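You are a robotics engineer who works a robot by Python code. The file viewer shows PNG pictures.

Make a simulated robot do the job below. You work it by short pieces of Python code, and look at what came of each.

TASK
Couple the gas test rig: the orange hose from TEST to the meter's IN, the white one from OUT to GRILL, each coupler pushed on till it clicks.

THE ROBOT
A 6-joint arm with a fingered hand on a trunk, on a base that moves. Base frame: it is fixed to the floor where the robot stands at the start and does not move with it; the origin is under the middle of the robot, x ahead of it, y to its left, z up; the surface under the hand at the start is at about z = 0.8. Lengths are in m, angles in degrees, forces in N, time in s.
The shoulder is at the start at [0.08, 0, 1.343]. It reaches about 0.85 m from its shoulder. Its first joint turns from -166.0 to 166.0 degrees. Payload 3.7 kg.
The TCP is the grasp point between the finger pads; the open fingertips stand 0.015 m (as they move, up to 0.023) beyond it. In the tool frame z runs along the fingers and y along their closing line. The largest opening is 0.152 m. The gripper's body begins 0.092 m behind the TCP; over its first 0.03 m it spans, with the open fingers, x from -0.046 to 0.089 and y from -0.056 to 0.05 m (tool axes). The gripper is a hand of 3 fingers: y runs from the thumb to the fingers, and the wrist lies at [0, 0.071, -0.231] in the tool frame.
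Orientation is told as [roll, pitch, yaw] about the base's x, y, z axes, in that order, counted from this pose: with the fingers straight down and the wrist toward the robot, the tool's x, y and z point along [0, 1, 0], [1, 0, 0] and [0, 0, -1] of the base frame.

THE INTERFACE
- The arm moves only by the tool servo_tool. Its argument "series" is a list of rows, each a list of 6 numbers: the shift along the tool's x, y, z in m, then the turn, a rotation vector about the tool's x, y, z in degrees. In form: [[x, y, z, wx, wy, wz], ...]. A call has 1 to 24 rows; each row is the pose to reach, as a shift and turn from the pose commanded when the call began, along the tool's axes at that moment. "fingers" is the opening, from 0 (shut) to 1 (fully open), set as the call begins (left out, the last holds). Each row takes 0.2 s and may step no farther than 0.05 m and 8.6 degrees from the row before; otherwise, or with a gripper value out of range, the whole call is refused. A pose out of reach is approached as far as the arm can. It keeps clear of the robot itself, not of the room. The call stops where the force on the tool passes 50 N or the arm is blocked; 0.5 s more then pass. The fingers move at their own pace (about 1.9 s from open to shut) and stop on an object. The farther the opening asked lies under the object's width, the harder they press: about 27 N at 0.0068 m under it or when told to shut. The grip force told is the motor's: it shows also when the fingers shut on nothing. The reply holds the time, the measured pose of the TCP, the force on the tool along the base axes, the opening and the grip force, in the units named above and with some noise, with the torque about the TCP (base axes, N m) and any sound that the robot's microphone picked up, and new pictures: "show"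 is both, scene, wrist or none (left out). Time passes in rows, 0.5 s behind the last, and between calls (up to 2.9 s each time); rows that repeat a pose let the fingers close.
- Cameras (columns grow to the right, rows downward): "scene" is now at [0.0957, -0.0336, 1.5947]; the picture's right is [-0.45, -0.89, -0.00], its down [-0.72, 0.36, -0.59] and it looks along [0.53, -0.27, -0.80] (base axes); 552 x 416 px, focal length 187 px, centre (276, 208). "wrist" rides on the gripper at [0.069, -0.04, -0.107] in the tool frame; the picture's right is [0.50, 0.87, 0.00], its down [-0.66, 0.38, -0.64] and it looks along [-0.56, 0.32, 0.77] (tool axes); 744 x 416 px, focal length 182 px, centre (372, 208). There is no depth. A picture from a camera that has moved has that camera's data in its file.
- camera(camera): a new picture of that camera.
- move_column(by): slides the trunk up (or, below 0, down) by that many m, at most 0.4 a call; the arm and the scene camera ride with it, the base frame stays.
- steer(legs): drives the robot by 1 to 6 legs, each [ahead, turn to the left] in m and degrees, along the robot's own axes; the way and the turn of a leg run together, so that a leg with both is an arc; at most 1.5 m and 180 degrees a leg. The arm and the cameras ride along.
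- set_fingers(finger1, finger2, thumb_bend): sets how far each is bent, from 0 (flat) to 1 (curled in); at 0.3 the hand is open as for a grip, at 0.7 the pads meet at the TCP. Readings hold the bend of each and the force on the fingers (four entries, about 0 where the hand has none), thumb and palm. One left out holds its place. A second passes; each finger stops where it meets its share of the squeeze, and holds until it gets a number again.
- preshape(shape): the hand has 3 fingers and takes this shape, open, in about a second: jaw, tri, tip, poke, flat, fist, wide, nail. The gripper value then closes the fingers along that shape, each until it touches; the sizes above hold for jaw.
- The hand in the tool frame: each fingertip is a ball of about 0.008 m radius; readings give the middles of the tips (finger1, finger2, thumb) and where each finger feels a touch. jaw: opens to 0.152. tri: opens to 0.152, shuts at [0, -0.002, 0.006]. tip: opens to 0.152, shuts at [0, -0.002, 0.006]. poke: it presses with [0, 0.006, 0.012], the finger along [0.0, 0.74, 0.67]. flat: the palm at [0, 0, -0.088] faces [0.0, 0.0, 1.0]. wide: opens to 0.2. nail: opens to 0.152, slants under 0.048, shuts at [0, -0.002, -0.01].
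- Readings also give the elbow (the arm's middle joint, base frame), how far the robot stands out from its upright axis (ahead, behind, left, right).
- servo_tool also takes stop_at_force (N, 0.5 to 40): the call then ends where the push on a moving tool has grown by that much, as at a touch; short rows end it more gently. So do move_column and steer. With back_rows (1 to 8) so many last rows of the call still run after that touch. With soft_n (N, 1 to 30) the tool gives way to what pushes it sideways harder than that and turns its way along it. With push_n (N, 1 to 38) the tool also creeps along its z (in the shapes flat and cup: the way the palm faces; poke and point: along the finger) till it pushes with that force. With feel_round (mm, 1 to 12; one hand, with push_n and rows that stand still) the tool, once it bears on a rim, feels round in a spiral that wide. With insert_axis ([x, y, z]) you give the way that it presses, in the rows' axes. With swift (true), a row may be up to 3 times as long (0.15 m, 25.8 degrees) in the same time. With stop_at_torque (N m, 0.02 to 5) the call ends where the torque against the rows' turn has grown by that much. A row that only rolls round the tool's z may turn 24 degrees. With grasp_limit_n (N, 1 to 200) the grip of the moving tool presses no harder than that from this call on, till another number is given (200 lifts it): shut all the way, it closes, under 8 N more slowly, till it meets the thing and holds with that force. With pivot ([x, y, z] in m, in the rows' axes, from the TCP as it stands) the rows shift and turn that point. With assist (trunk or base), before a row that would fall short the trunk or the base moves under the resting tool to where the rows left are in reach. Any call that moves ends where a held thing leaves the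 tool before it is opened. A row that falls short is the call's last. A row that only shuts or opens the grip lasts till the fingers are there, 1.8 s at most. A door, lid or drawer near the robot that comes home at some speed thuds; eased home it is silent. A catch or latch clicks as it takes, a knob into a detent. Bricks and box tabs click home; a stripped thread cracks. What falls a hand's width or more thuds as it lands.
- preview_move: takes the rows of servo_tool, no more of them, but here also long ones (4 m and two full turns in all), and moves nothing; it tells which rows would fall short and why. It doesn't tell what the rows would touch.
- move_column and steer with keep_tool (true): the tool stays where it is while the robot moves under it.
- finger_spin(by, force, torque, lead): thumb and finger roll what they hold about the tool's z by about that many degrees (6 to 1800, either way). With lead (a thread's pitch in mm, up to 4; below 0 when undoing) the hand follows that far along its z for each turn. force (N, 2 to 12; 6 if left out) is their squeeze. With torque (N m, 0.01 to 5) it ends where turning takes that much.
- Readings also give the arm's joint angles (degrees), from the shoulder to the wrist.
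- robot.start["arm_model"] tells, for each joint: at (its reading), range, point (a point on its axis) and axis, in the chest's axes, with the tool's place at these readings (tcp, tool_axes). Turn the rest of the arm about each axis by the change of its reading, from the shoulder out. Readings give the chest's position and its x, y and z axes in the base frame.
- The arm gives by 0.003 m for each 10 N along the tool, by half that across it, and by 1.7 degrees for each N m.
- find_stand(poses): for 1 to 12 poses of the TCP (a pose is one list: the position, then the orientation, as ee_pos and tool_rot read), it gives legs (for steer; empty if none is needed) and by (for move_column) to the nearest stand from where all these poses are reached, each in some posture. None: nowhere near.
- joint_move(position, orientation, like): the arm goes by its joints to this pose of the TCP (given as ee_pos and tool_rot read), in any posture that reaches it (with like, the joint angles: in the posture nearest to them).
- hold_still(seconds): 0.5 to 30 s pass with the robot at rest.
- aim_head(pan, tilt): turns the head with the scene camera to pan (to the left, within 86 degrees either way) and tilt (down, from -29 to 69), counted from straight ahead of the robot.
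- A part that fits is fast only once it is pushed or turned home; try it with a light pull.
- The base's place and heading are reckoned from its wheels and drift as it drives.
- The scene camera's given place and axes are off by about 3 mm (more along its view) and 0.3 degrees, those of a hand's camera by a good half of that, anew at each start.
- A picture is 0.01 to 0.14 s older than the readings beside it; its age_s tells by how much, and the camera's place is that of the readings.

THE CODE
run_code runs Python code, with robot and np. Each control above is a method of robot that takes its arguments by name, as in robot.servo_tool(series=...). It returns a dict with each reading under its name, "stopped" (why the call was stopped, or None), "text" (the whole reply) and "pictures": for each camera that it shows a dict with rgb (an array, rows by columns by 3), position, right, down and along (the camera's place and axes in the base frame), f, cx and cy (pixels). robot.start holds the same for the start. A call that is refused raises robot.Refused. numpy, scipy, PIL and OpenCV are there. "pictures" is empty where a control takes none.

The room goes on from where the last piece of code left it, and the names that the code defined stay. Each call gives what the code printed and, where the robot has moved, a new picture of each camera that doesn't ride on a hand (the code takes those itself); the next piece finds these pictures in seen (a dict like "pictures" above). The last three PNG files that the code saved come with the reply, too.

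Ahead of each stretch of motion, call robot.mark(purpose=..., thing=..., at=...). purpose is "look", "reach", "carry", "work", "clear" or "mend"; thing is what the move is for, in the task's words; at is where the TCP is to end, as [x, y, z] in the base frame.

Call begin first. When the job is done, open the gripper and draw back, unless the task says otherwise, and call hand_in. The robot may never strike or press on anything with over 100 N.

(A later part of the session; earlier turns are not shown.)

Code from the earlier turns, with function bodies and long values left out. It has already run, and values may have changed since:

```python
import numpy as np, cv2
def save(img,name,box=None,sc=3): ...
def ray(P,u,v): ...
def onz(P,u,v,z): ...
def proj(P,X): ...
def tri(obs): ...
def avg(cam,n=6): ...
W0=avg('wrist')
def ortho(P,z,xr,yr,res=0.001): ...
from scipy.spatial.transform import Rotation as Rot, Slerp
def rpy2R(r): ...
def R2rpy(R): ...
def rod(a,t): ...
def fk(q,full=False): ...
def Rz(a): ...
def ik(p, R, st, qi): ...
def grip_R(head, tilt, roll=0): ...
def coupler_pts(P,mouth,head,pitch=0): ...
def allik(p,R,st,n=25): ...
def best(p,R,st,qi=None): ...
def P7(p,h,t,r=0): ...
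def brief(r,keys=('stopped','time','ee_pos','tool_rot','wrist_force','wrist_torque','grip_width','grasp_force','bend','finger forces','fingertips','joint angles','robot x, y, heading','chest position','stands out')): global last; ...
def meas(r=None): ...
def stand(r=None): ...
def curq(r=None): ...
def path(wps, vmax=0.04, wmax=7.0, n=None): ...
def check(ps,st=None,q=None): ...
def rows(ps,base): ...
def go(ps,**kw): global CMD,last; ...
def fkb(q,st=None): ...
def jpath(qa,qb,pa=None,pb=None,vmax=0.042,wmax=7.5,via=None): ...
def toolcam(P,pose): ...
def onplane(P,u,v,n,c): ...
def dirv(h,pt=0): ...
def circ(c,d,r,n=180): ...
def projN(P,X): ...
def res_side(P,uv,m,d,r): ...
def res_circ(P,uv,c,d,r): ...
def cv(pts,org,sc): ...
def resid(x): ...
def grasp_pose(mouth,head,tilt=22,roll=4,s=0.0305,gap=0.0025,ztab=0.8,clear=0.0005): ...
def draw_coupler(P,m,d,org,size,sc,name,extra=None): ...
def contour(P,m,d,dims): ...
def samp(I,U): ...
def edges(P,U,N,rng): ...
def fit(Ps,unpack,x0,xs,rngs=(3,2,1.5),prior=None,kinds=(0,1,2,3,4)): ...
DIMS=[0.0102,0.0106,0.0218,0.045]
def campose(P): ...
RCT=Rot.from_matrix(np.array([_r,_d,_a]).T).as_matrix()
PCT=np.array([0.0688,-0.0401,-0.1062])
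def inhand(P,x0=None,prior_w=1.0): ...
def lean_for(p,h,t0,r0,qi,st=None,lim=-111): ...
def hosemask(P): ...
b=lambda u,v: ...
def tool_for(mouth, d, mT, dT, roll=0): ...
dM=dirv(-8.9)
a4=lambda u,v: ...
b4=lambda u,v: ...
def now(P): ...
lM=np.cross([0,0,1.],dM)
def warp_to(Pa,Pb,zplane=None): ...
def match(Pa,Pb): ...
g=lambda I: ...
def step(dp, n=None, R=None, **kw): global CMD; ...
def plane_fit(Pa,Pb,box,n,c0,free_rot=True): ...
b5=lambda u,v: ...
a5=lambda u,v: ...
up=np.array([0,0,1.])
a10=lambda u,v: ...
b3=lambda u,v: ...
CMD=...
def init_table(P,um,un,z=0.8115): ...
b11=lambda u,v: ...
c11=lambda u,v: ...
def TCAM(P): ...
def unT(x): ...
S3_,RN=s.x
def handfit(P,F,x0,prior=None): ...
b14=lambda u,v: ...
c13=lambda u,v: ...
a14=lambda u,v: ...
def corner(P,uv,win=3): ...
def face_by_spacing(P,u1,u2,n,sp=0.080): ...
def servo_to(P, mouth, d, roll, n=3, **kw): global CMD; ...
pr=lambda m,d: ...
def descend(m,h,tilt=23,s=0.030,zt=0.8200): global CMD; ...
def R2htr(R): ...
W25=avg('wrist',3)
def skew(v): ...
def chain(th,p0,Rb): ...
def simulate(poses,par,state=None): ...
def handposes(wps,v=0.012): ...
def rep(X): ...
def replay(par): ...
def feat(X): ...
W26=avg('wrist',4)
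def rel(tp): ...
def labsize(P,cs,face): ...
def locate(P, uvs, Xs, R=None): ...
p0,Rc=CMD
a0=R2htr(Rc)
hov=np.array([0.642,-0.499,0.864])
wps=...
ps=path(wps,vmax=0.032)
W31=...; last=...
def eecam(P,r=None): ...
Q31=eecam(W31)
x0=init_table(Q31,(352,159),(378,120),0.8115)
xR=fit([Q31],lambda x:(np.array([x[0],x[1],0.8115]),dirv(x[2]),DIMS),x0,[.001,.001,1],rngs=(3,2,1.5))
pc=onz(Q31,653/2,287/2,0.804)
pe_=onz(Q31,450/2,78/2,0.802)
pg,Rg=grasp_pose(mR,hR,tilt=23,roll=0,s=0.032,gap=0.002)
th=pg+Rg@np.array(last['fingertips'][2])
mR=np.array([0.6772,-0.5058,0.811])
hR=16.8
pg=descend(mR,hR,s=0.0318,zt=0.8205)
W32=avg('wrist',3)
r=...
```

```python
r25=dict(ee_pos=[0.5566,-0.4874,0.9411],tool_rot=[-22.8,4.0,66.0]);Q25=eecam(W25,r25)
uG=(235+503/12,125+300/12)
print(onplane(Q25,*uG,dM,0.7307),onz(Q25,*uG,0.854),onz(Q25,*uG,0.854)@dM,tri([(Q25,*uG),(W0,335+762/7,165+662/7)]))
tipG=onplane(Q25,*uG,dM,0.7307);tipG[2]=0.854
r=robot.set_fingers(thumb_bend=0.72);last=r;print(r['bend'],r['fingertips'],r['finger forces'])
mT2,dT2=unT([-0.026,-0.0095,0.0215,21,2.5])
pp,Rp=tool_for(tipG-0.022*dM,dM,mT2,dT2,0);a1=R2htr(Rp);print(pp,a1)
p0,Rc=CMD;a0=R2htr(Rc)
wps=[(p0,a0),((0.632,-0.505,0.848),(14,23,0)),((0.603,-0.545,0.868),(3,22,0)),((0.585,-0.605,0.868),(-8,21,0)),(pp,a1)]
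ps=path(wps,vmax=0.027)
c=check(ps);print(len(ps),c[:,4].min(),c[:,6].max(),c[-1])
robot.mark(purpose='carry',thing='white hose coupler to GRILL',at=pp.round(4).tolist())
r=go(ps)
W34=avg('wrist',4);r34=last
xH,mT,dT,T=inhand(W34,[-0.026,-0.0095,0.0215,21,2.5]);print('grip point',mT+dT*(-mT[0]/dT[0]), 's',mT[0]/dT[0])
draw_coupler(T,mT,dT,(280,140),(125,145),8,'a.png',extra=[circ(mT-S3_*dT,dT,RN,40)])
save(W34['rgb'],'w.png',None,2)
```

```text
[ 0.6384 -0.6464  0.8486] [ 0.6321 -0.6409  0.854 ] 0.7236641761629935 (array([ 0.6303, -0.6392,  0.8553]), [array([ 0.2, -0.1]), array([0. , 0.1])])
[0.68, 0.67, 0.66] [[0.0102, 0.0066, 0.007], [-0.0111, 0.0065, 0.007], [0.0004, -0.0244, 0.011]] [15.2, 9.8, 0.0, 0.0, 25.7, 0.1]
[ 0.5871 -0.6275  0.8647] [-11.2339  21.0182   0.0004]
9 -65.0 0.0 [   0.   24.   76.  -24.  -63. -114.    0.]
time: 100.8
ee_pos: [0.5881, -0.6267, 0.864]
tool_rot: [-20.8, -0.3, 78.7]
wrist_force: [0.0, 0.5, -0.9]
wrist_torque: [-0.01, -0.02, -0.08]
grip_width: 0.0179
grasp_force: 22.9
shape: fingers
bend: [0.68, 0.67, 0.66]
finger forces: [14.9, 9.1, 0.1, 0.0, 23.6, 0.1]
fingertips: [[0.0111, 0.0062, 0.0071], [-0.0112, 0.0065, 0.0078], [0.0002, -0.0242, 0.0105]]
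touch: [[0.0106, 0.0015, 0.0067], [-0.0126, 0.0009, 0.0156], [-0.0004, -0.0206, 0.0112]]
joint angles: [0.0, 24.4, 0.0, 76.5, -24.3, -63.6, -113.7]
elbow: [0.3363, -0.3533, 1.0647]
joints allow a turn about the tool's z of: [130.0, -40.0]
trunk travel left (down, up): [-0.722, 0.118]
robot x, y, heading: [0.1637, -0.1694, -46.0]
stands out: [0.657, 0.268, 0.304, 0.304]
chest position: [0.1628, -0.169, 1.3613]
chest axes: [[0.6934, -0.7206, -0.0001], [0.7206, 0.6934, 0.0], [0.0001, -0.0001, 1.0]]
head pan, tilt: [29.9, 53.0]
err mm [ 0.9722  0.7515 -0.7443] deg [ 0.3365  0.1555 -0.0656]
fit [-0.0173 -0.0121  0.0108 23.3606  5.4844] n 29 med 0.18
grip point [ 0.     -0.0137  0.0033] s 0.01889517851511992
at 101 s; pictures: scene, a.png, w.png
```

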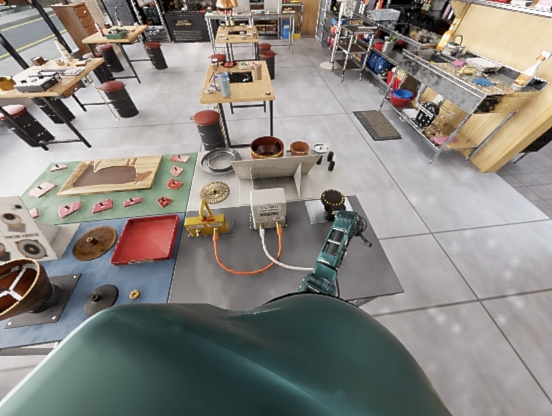

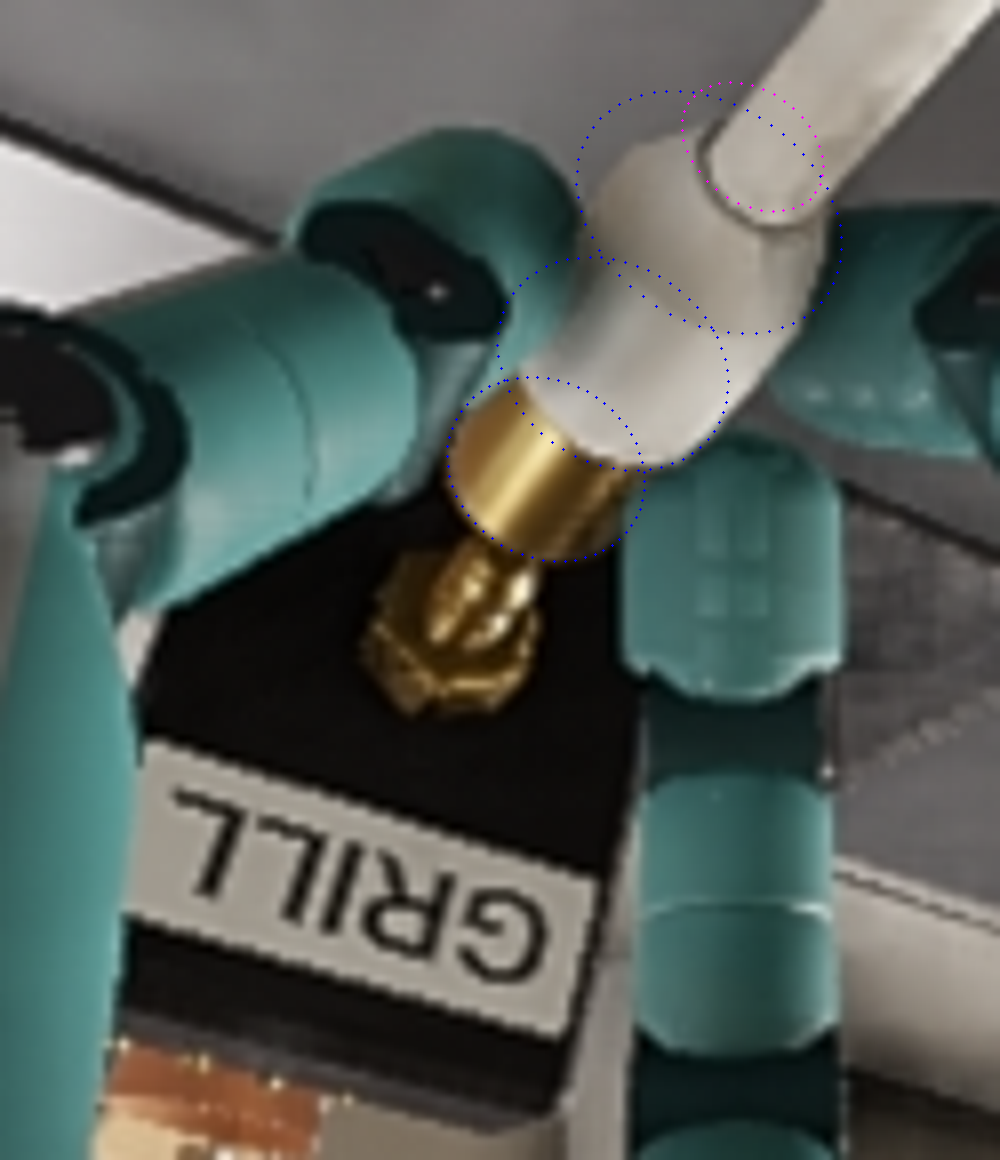

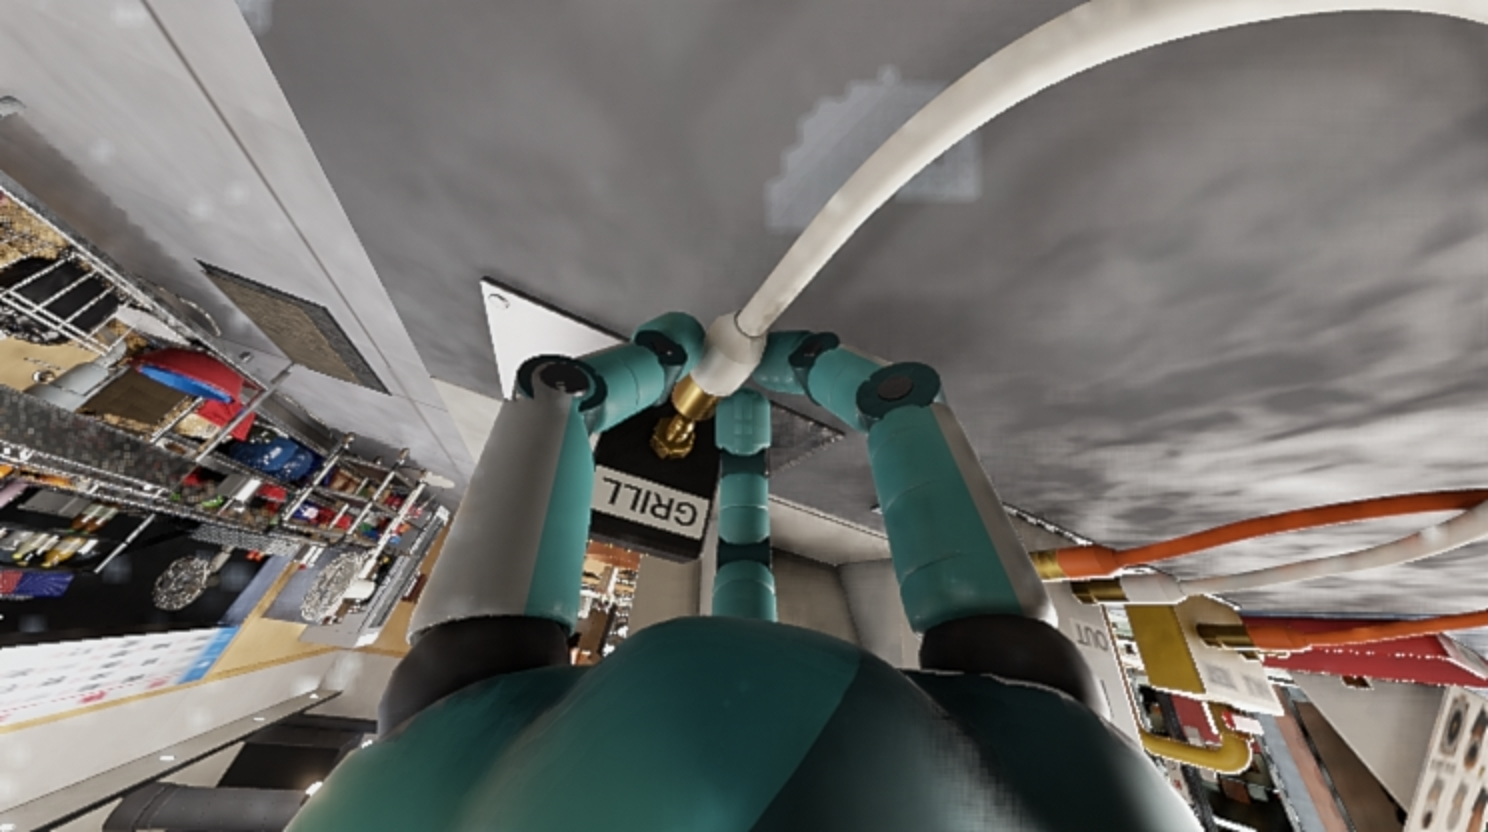

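```python
ag=lambda u,v:(280+u/8,140+v/8)
o_=(280,140)
F34=dict(neck=cv([(712,140),(705,170),(722,200),(755,222),(795,222)],o_,8),c1=cv([(525,380),(545,415),(580,448),(620,465),(660,468)],o_,8),mouth=cv([(450,455),(460,500),(495,540),(540,560),(580,557)],o_,8),c2=cv([(600,200),(630,155),(817,290)],o_,8),boot=cv([(725,425),(765,370)],o_,8))
pr=lambda m,d:list(((m+d*(-m[0]/d[0]))[1:]-[-0.0102,0.0118])*1000)
xH,mT,dT,T=handfit(W34,F34,[-0.026,-0.0095,0.0215,21,2.5],prior=pr)
T=TCAM(W34)
xa=fit([T],lambda x:unT(x)+(DIMS,),xH,[.001,.001,.001,1,1],rngs=(1.5,1.2),prior=lambda x:np.array(pr(*unT(x)))*2);print(xa)
draw_coupler(T,mT,dT,(310,140),(100,100),9,'a.png',extra=[circ(mT-S3_*dT,dT,RN,40)])
save(W34['rgb'],'b.png',(315,195,365,245),18)
Q34=eecam(W34,r34);print(campose(W34)[0],r34['ee_pos'])
# label corners: G side, seen in W31 and W34; L side, seen in W25 and W34
for nm,ob in {'G bottom':[(Q31,*corner(W31,(245/2,226/2))),(Q34,*corner(W34,ag(598,882)))],'G top':[(Q31,*corner(W31,(155/2,287/2))),(Q34,*corner(W34,ag(558,1040)))],'L bottom':[(Q25,*corner(W25,(235+228/12,125+538/12),2)),(Q34,*corner(W34,ag(150,738),2))]}.items():
    X,e=tri(ob);print(nm,X,X@dM,X@lM,e)
r26=dict(ee_pos=[0.6502,-0.2599,0.8653],tool_rot=[-15.8,0.2,78.1]);E26=eecam(W26,r26)
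print('OUT check: tip',onplane(E26,*a4(372,565),dM,0.7307),'hex top',onplane(E26,*a4(280,752),dM,0.76),'label',onplane(E26,*a4(432,905),dM,0.76),onplane(E26,*a4(398,1065),dM,0.76))
```

```text
[-0.0262 -0.0096  0.0209 18.7976  2.001 ] [ 0.3  0.1  0.   0.  -0.2 -0.4 -0.4 -0.2 -0.1  0.1  0.6 -0.5 -0.9 -0.4
  0.1  0.2  0.  -0.5  0.5 -0.1 -0.3  0.2]
grip point [ 0.     -0.0105  0.012 ] s 0.02771592244943456
fit [-0.0263 -0.0096  0.021  19.1507  2.2085] n 39 med 0.3
[-0.0263 -0.0096  0.021  19.1507  2.2085]
[ 0.587  -0.6266  0.8641] [0.5881, -0.6267, 0.864]
G bottom [ 0.6718 -0.6175  0.8801] 0.7592921872919272 -0.5061378517240076 [array([ 2.6, -1.4]), array([-0.5,  0.9])]
G top [ 0.6716 -0.6174  0.8998] 0.7590624250890684 -0.5060373277617541 [array([ 3.9, -2.6]), array([-0.5,  1.4])]
L bottom [ 0.6594 -0.6774  0.8789] 0.7562392772988273 -0.5672039223239868 [array([-1.1,  1. ]), array([ 1.5, -1.6])]
OUT check: tip [ 0.696  -0.2782  0.8539] hex top [ 0.725  -0.2825  0.8665] label [ 0.7288 -0.2586  0.8799] [ 0.7288 -0.2583  0.9001]
at 101 s; pictures: a.png, b.png
```

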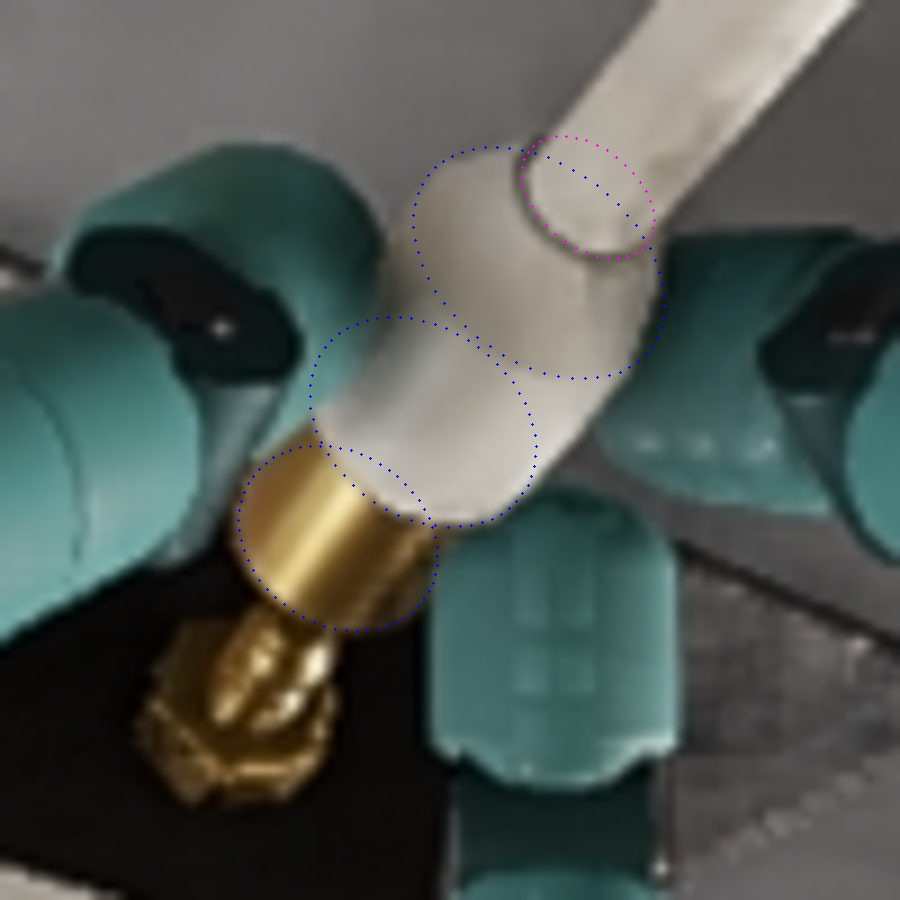

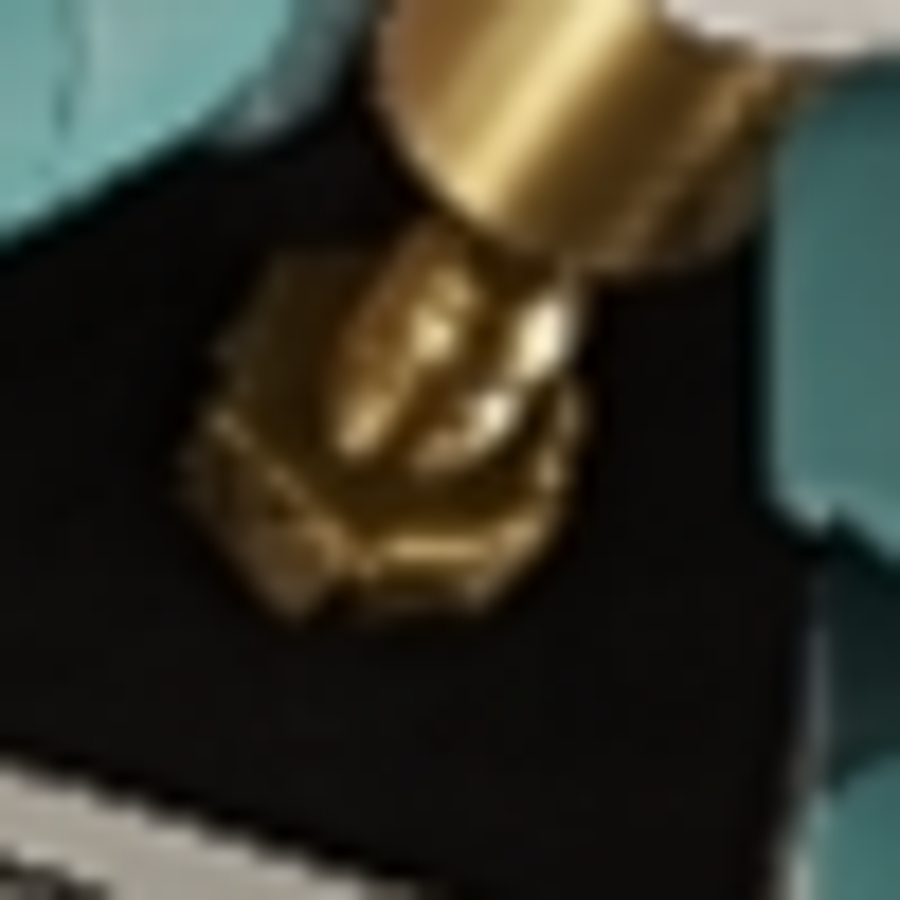

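```python
bg=lambda u,v:(315+u/18,195+v/18)
xH=xa;mT,dT=unT(xa)
mo,dd=now(Q34);print(mo,mo@dM,mo@lM,'head',np.degrees(np.arctan2(dd[1],dd[0])),'pitch',np.degrees(np.arcsin(dd[2])))
for face in (0.758,0.760,0.762):
    L=[onplane(Q34,*corner(W34,ag(*c),2),dM,face) for c in ((150,738),(598,882),(558,1040))]
    tp=onplane(Q34,*bg(500,240),dM,face-0.0293);hv=onplane(Q34,*bg(295,622),dM,face);hc=onplane(Q34,*bg(400,402),dM,face-0.008)
    print(face,'label z',[round(x[2],4) for x in L],'mid',round((L[0]+L[1])@lM/2,4),'hex top',hv[2].round(4),(hv@lM).round(4),'hex c',hc[2].round(4),(hc@lM).round(4),'tip',tp[2].round(4),(tp@lM).round(4),rel(tp))
print('OUT: hex top left',onplane(E26,*a4(280,752),dM,0.76)@lM,'tip',onplane(E26,*a4(372,565),dM,0.7307)@lM,'label mid',(onplane(E26,*a4(42,788),dM,0.76)+onplane(E26,*a4(432,905),dM,0.76))@lM/2,'seated mouth',np.array([0.7155,-0.2809,0])@lM)
print('plate heading',onz(Q34,483/2,277/2,0.802),onz(Q34,620/2,333/2,0.802),onz(Q34,845/2,433/2,0.802))
```

```text
[ 0.6177 -0.6423  0.8537] 0.7096269486997665 -0.5390160964493951 head -9.221536014468413 pitch 1.6459409982516475
0.758 label z [np.float64(0.8803), np.float64(0.8797), np.float64(0.9002)] mid -0.5373 hex top 0.8657 -0.5377 hex c 0.8538 -0.537 tip 0.853 -0.5378 [ 0.0191  0.0012 -0.0007]
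0.76 label z [np.float64(0.8797), np.float64(0.879), np.float64(0.8998)] mid -0.537 hex top 0.8649 -0.5375 hex c 0.8528 -0.5367 tip 0.8519 -0.5374 [ 0.0211  0.0016 -0.0018]
0.762 label z [np.float64(0.879), np.float64(0.8784), np.float64(0.8994)] mid -0.5367 hex top 0.8641 -0.5372 hex c 0.8519 -0.5363 tip 0.8508 -0.5371 [ 0.0231  0.0019 -0.0029]
OUT: hex top left -0.16692193447128242 tip -0.16714773899484697 label mid -0.16751837572660308 seated mouth -0.16682264489735196
plate heading [ 0.6482 -0.766   0.802 ] [ 0.6566 -0.6936  0.802 ] [ 0.6843 -0.5321  0.802 ]
at 101 s; pictures: none, as the robot has not moved
```

```python
tipG=0.729*dM-0.5372*lM+0.8533*up
pt,Rt=tool_for(tipG,dM,mT,dT,0);pm,Rm=meas(r34)
p0,Rc=CMD;Rn=Rt@Rm.T@Rc;pT=p0+(pt-pm);print(pT-p0,R2htr(Rn))
sl=Slerp([0,1],Rot.from_matrix([Rc,Rn]))
ps=[(p0+(pT-0.005*dM-p0)*k,sl(k).as_matrix()) for k in (0.33,0.7,1)]+[(pT+s*dM,Rn) for s in np.arange(-0.003,0.0121,0.002)]
robot.mark(purpose='work',thing='white hose coupler onto GRILL',at=(pT+0.02*dM).round(4).tolist())
r=go(ps,stop_at_force=7)
W35=avg('wrist',3)
draw_coupler(TCAM(W35),mT,dT,(280,140),(125,145),8,'a.png',extra=[circ(mT-S3_*dT,dT,RN,40)])
p,R=meas();mo=p+R@mT;print(mo,(mo-tipG)@dM,mo@lM,np.array(last['wrist_force'])@np.array([dM,lM,up]).T)
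```

```text
[ 0.0196 -0.0014  0.0005] [-10.9115  19.3817  -0.2974]
time: 103.5
ee_pos: [0.6178, -0.6293, 0.8641]
tool_rot: [-19.5, 0.2, 79.0]
wrist_force: [-2.2, 2.5, 1.4]
wrist_torque: [0.0, -0.06, -0.03]
grip_width: 0.0178
grasp_force: 25.5
shape: fingers
bend: [0.67, 0.67, 0.66]
finger forces: [12.7, 13.6, 0.1, 0.0, 24.2, 0.1]
fingertips: [[0.0111, 0.0062, 0.0071], [-0.0097, 0.0058, 0.0086], [-0.0005, -0.0245, 0.011]]
touch: [[0.0111, 0.0014, 0.008], [-0.0112, 0.0015, 0.0145], [0.0001, -0.0198, 0.011]]
joint angles: [-2.9, 29.7, 0.0, 67.8, -27.5, -62.6, -110.0]
elbow: [0.3629, -0.3646, 1.0847]
joints allow a turn about the tool's z of: [80.0, -40.0]
trunk travel left (down, up): [-0.722, 0.118]
robot x, y, heading: [0.1637, -0.1694, -46.0]
stands out: [0.68, 0.268, 0.304, 0.304]
chest position: [0.162, -0.1682, 1.3613]
chest axes: [[0.6932, -0.7207, 0.0007], [0.7207, 0.6932, 0.0], [-0.0005, 0.0005, 1.0]]
head pan, tilt: [29.9, 53.0]
err mm [ 0.1586  1.2241 -1.105 ] deg [ 0.0731 -0.1346 -0.088 ]
[ 0.6472 -0.6448  0.8532] 0.010183973193183982 -0.5369071810326975 [-2.5603  2.1295  1.4   ]
at 104 s; pictures: scene, a.png
```

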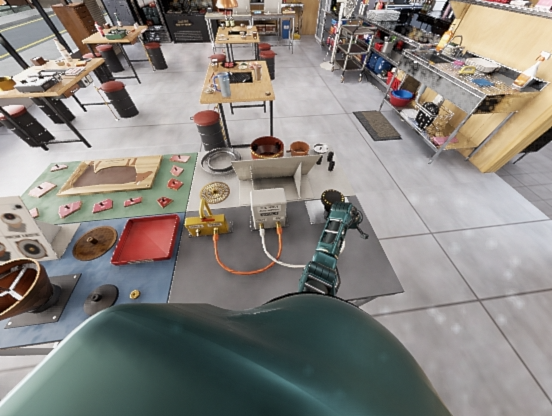

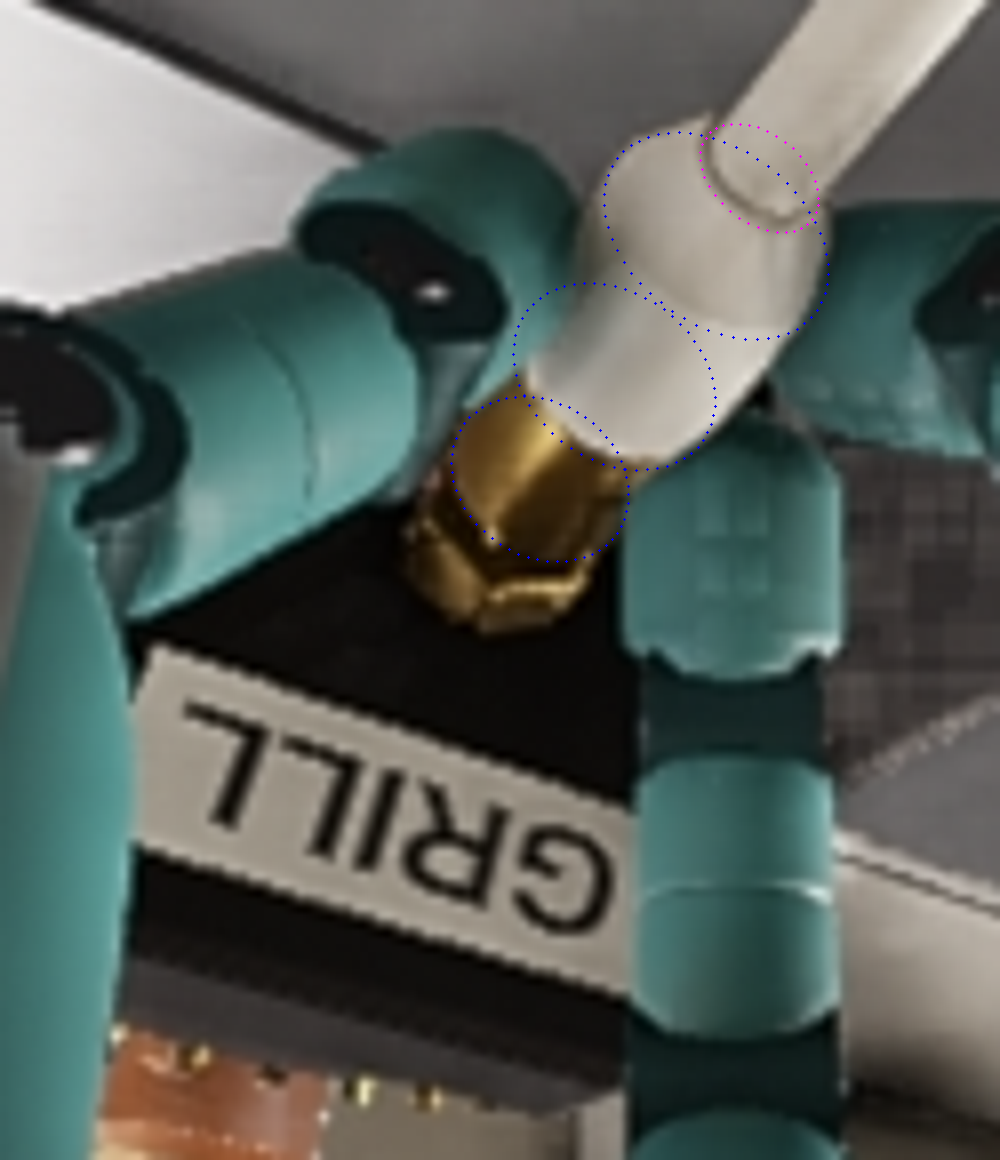

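```python
p0,Rc=CMD;sh=0.0008*up+0.0007*lM
r=go([(p0+s*dM+sh,Rc) for s in np.arange(0.002,0.0161,0.002)],stop_at_force=22)
p,R=meas();mo=p+R@mT;print(mo,(mo-tipG)@dM)
W36=avg('wrist',3);draw_coupler(TCAM(W36),mT,dT,(280,140),(125,145),8,'a.png')
if 'snap' in r['text'] and not r['stopped']:
    p0,Rc=CMD;over=(p0-p)@dM
    r=go([(p0-s*dM,Rc) for s in np.array([0.36,0.72,1])*(over+0.0075)])
    print('moved',(meas()[0]-p)@dM)
    W37=avg('wrist',3);draw_coupler(TCAM(W37),mT,dT,(280,140),(125,145),8,'b.png')
```

```text
time: 105.5
ee_pos: [0.6285, -0.6298, 0.8655]
tool_rot: [-18.5, 0.1, 79.0]
wrist_force: [-12.5, 1.6, -1.8]
wrist_torque: [0.01, 0.1, -0.13]
grip_width: 0.0179
grasp_force: 26.3
shape: fingers
bend: [0.67, 0.68, 0.66]
finger forces: [11.5, 14.7, 0.0, 0.0, 25.6, 0.0]
fingertips: [[0.0111, 0.0062, 0.0071], [-0.0097, 0.0058, 0.0086], [-0.0005, -0.0245, 0.011]]
touch: [[0.0113, 0.0014, 0.007], [-0.01, 0.0009, 0.0151], [0.0, -0.0196, 0.0104]]
joint angles: [-4.1, 32.4, 0.0, 63.2, -29.0, -62.2, -108.4]
elbow: [0.3762, -0.3692, 1.0921]
joints allow a turn about the tool's z of: [60.0, -40.0]
trunk travel left (down, up): [-0.722, 0.118]
robot x, y, heading: [0.1637, -0.1693, -46.0]
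stands out: [0.689, 0.268, 0.304, 0.304]
chest position: [0.1602, -0.1678, 1.362]
chest axes: [[0.6931, -0.7209, 0.0018], [0.7209, 0.6931, 0.0013], [-0.0022, 0.0004, 1.0]]
head pan, tilt: [29.9, 53.0]
heard: snap
err mm [-5.0571  2.5079 -0.505 ] deg [ 0.3614  0.8282 -0.0915]
[ 0.6577 -0.6452  0.854 ] 0.020636921980587666
time: 106.3
ee_pos: [0.6265, -0.6298, 0.8646]
tool_rot: [-19.5, 0.1, 79.3]
wrist_force: [3.3, 0.6, 0.0]
wrist_torque: [-0.01, -0.08, -0.1]
grip_width: 0.0176
grasp_force: 24.8
shape: fingers
bend: [0.68, 0.67, 0.66]
finger forces: [15.8, 11.2, 0.1, 0.0, 24.0, 0.0]
fingertips: [[0.0111, 0.0062, 0.0071], [-0.0097, 0.0058, 0.0086], [0.0008, -0.0242, 0.0107]]
touch: [[0.0103, 0.0016, 0.0073], [-0.0114, 0.001, 0.0152], [0.0003, -0.0199, 0.0114]]
joint angles: [-3.4, 30.9, 0.0, 65.9, -27.8, -62.0, -109.3]
elbow: [0.3707, -0.3666, 1.0879]
joints allow a turn about the tool's z of: [70.0, -40.0]
trunk travel left (down, up): [-0.722, 0.118]
robot x, y, heading: [0.1639, -0.1695, -45.9]
stands out: [0.688, 0.268, 0.304, 0.304]
chest position: [0.1636, -0.1713, 1.3611]
chest axes: [[0.6942, -0.7198, -0.0007], [0.7198, 0.6942, -0.0005], [0.0008, -0.0001, 1.0]]
head pan, tilt: [29.9, 53.0]
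err mm [ 5.672   0.5146 -1.405 ] deg [ 0.1717 -0.1532  0.2119]
moved -0.00197591973153878
at 106 s; pictures: scene, a.png, b.png
```

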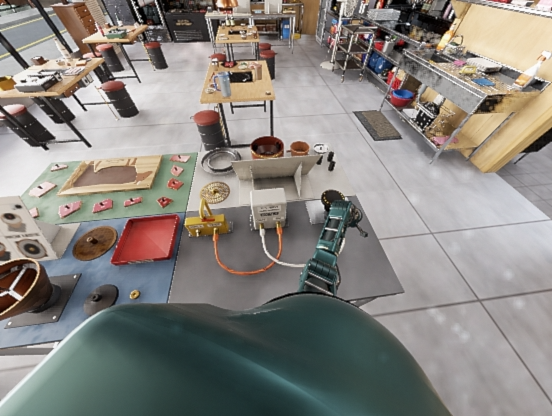

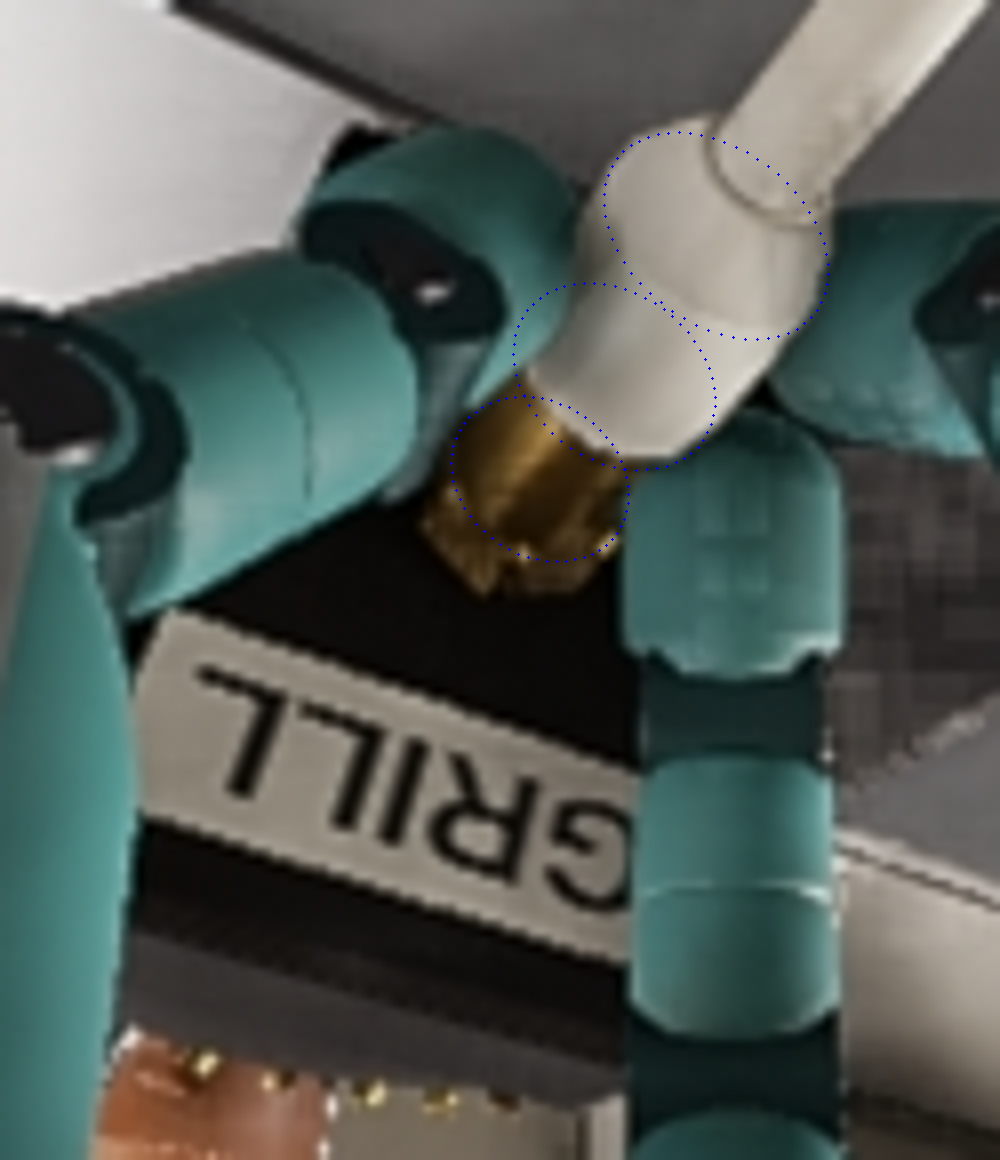

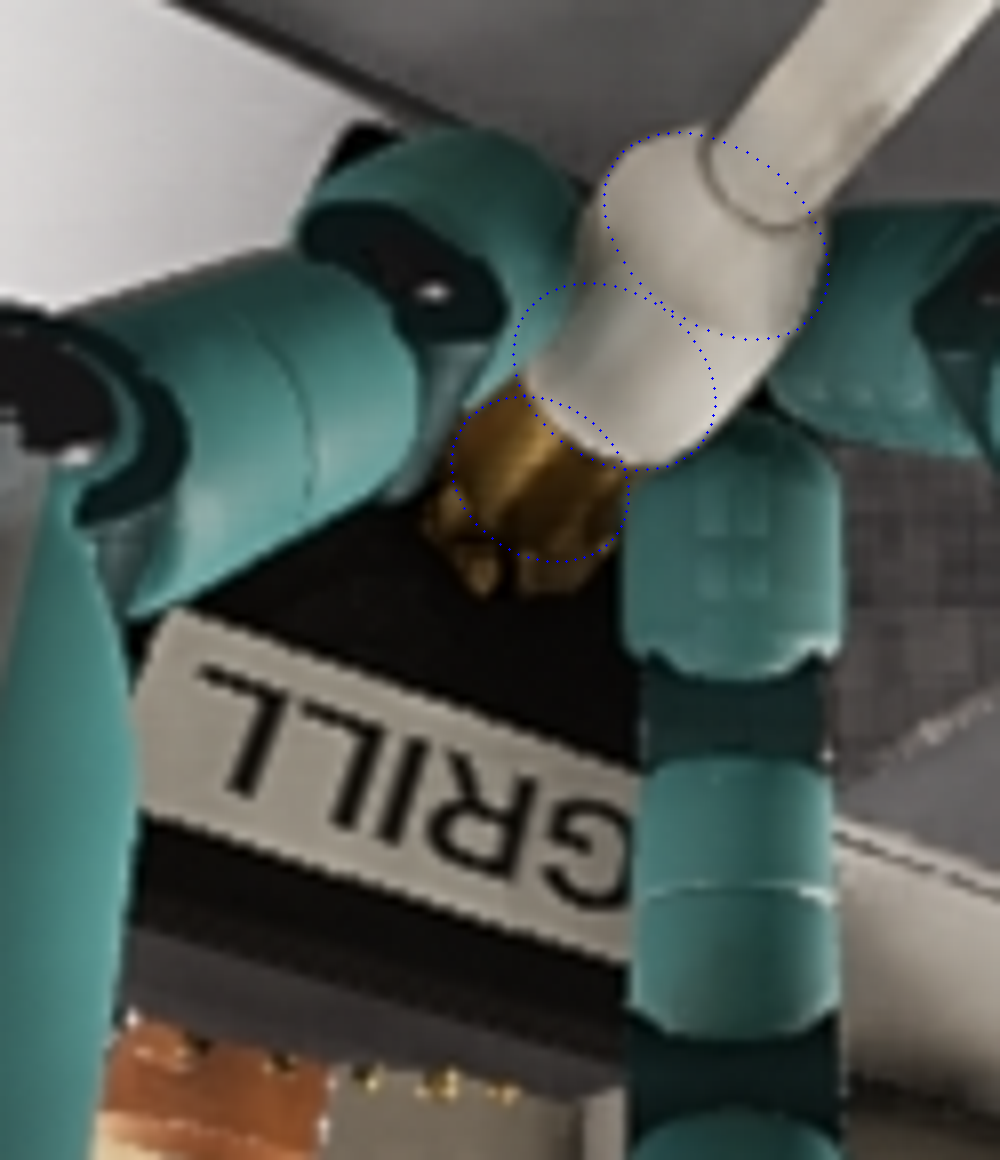

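```python
import inspect
print(brief(last))
print(CMD[0], R2htr(CMD[1]))
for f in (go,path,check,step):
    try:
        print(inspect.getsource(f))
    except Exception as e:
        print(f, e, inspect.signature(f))
print(dM,lM,up)
w=avg('wrist',3); s=avg('scene',3)
print(type(w))
```

```text
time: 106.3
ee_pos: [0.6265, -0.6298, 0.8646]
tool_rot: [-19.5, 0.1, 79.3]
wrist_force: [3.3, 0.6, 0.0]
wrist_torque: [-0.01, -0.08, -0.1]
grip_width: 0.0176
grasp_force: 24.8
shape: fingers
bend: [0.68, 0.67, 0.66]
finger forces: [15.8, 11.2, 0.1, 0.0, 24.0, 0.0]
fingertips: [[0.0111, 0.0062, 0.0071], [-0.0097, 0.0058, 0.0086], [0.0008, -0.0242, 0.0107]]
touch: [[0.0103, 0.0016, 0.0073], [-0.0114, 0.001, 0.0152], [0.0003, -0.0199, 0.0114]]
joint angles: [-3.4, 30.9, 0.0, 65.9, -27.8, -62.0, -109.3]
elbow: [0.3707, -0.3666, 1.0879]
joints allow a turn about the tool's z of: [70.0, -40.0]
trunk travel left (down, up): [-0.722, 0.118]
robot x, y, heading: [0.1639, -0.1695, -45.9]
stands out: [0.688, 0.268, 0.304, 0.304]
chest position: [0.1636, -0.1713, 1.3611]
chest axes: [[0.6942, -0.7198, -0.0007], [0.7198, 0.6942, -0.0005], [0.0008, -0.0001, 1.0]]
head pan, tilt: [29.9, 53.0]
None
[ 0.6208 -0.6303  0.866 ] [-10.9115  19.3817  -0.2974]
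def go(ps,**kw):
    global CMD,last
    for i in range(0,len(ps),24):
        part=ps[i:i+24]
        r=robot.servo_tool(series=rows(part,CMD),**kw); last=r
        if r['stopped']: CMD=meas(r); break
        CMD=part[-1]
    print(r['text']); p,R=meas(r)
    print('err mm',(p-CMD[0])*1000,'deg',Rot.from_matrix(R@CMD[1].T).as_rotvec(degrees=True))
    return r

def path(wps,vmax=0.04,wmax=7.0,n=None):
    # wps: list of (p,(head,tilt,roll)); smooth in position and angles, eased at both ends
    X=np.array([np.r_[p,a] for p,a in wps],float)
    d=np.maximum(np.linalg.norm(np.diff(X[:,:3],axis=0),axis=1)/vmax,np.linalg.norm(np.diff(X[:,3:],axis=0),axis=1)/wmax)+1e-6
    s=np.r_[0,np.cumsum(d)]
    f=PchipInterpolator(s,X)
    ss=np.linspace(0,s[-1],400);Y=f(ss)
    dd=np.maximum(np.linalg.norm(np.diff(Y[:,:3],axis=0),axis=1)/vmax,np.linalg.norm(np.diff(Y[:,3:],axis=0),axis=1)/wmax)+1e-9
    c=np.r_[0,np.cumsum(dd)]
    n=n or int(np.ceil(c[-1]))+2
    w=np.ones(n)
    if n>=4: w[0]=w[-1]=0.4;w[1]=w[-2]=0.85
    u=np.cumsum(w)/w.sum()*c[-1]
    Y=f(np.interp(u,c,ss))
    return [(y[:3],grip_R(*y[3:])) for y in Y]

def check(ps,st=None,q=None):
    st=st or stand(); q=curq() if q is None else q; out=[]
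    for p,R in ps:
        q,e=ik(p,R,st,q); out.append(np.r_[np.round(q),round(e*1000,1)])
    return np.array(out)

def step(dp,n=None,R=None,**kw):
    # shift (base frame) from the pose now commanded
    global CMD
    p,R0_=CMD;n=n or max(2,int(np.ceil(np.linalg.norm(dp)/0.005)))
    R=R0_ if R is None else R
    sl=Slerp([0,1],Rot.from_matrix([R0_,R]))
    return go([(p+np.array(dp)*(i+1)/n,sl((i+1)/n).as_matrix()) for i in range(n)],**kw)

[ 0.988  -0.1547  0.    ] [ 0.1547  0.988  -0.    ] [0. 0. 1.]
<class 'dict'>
at 106 s; pictures: none, as the robot has not moved
```

```python
print(w.keys())
from PIL import Image
Image.fromarray(np.clip(w['rgb'],0,255).astype(np.uint8)).resize((1488,832),Image.LANCZOS).save('w.png')
Image.fromarray(np.clip(s['rgb'],0,255).astype(np.uint8)).resize((1380,1040),Image.LANCZOS).save('s.png')
p0,Rc=CMD; a0=R2htr(Rc)
wps=[(p0,a0),(p0+0.012*up-0.005*dM+0.002*lM,a0),(p0+0.04*up-0.024*dM,a0),(np.array([0.54,-0.61,0.97]),a0)]
ps=path(wps,vmax=0.032)
print(check(ps))
```

```text
dict_keys(['position', 'right', 'down', 'along', 'f', 'cx', 'cy', 'age_s', 'rgb'])
[[  -3.   29.   71.  -27.  -65. -111.    0.]
 [  -2.   28.   77.  -26.  -69. -114.    0.]
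 [  -1.   26.   84.  -24.  -73. -118.    0.]
 [   0.   25.   90.  -23.  -78. -121.    0.]
 [   2.   24.   97.  -22.  -82. -124.    0.]
 [   2.   23.  102.  -21.  -85. -126.    0.]
 [   3.   22.  104.  -21.  -87. -127.    0.]]
at 106 s; pictures: w.png, s.png
```

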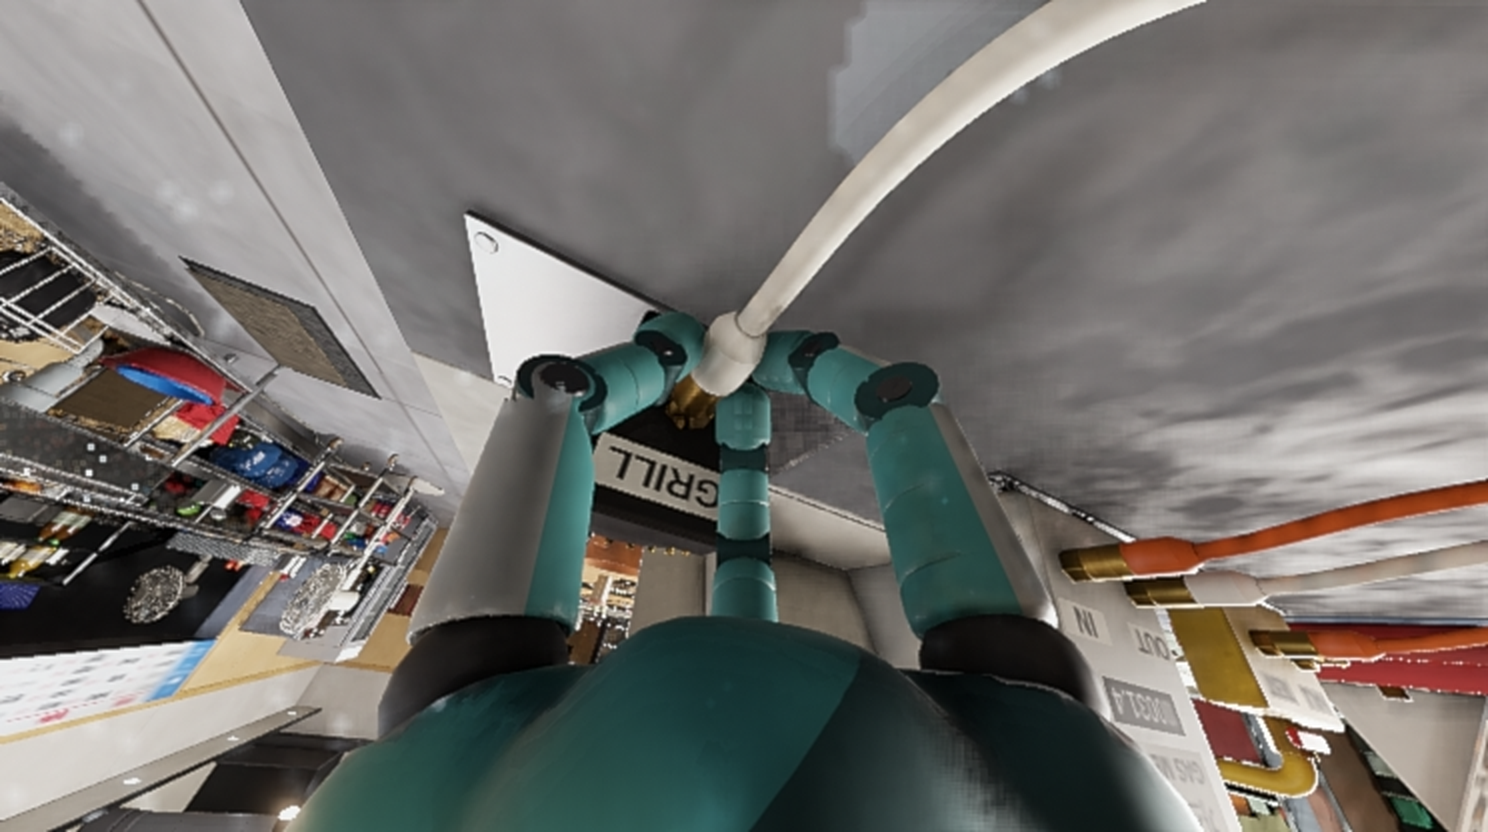

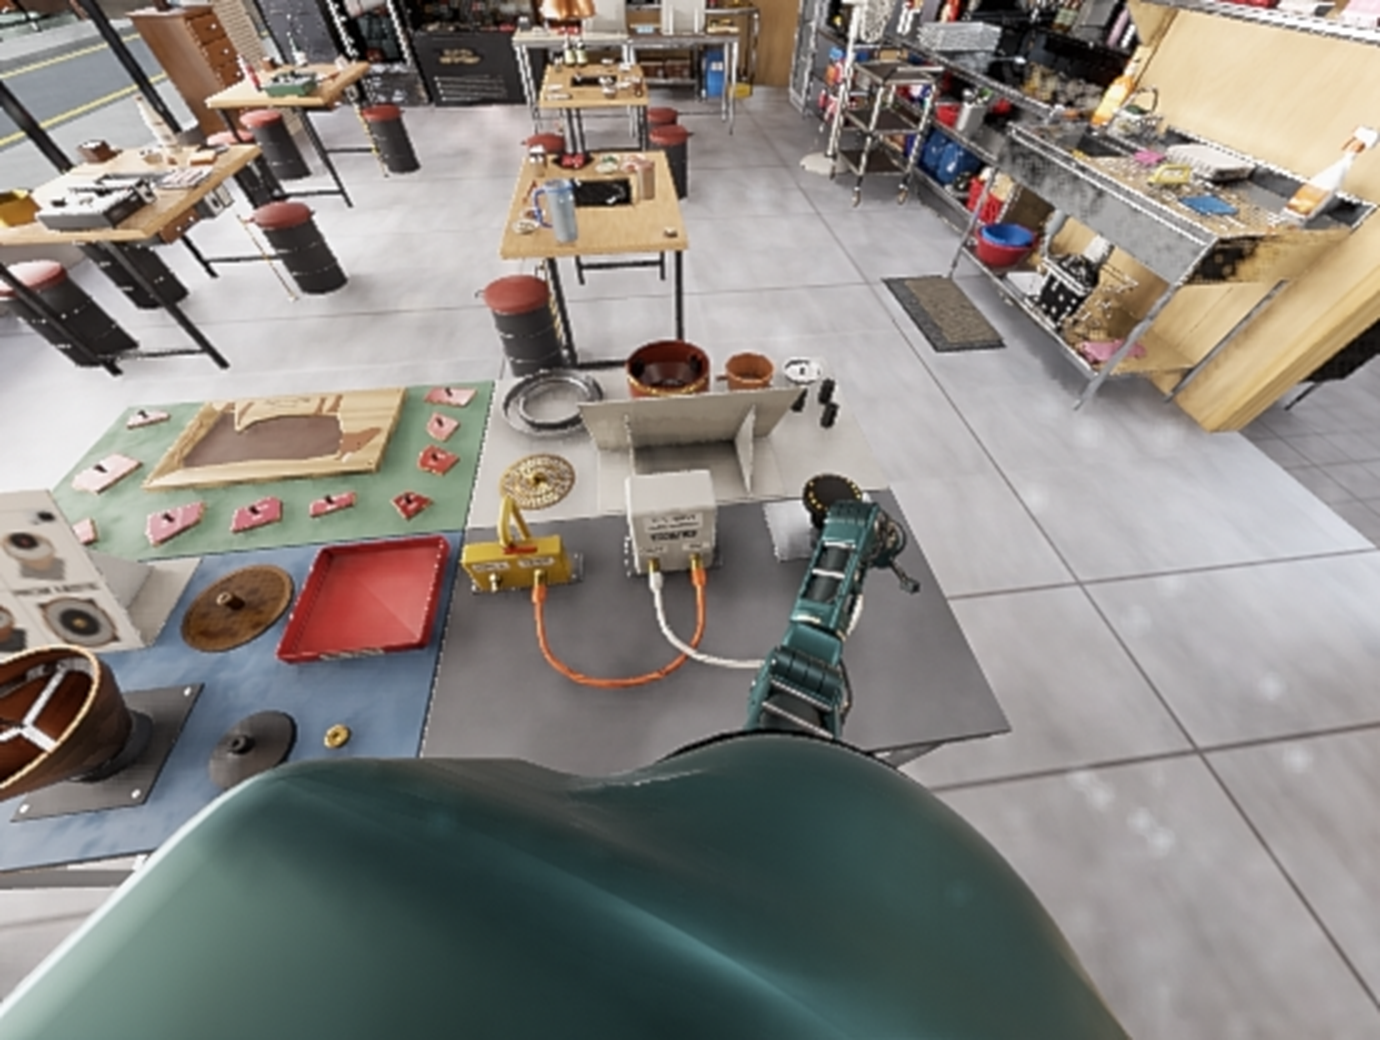

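```python
p0,Rc=CMD; a0=R2htr(Rc)
pend=np.array([0.50,-0.60,1.01])
wps=[(p0,a0),(p0+0.012*up-0.005*dM+0.002*lM,a0),(p0+0.04*up-0.024*dM,a0),(p0+0.085*up-0.06*dM,a0),(pend,a0)]
ps=path(wps,vmax=0.024)
print(check(ps)); print([np.round(p-p0,3) for p,_ in ps])
pv=robot.preview_move(series=rows(ps,CMD)); print(pv['text'])
robot.mark(purpose='clear', thing='white hose coupler on GRILL', at=[float(x) for x in pend])
r=robot.set_fingers(finger1=0.65,finger2=0.65,thumb_bend=0.535); last=r
print(r['text'])
```

```text
[[  -3.   29.   71.  -27.  -65. -111.    0.]
 [  -2.   28.   76.  -26.  -68. -114.    0.]
 [  -1.   27.   81.  -25.  -72. -117.    0.]
 [  -0.   26.   87.  -24.  -75. -119.    0.]
 [   1.   25.   92.  -23.  -79. -122.    0.]
 [   2.   24.   97.  -22.  -82. -124.    0.]
 [   3.   24.  101.  -21.  -86. -127.    0.]
 [   4.   23.  106.  -20.  -89. -129.    0.]
 [   5.   22.  111.  -19.  -92. -131.    0.]
 [   6.   22.  114.  -19.  -95. -133.    0.]
 [   7.   22.  116.  -18.  -97. -134.    0.]]
[array([-0.003,  0.002,  0.007]), array([-0.011,  0.003,  0.022]), array([-0.023,  0.004,  0.039]), array([-0.035,  0.005,  0.055]), array([-0.047,  0.007,  0.071]), array([-0.06 ,  0.01 ,  0.086]), array([-0.074,  0.013,  0.101]), array([-0.088,  0.017,  0.115]), array([-0.102,  0.023,  0.128]), array([-0.115,  0.028,  0.139]), array([-0.121,  0.03 ,  0.144])]
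every row is in reach
fingertips at the last pose, as now bent (base frame): [[0.496, -0.592, 1.0], [0.516, -0.596, 1.006], [0.502, -0.624, 1.0]]
time: 107.5
ee_pos: [0.6242, -0.6309, 0.8654]
tool_rot: [-19.2, 0.2, 79.4]
wrist_force: [-0.3, 0.1, -0.2]
mean force: [0.99, -0.15, -0.39]
wrist_torque: [0.0, -0.03, 0.03]
grip_width: 0.038
grasp_force: 0.3
shape: fingers
bend: [0.65, 0.65, 0.53]
finger forces: [0.2, 0.0, 0.0, 0.0, 0.0, 0.0]
fingertips: [[0.0158, 0.0088, 0.0053], [-0.0144, 0.0079, 0.007], [-0.0001, -0.0413, 0.007]]
joint angles: [-3.2, 30.8, 0.0, 66.0, -27.7, -62.1, -109.8]
elbow: [0.3665, -0.3676, 1.0863]
trunk travel left (down, up): [-0.722, 0.118]
robot x, y, heading: [0.1637, -0.1694, -46.0]
stands out: [0.693, 0.268, 0.304, 0.304]
chest position: [0.1627, -0.1683, 1.362]
chest axes: [[0.6932, -0.7207, 0.0001], [0.7207, 0.6932, 0.0001], [-0.0001, 0.0, 1.0]]
head pan, tilt: [29.9, 53.0]
at 107 s; pictures: scene
```

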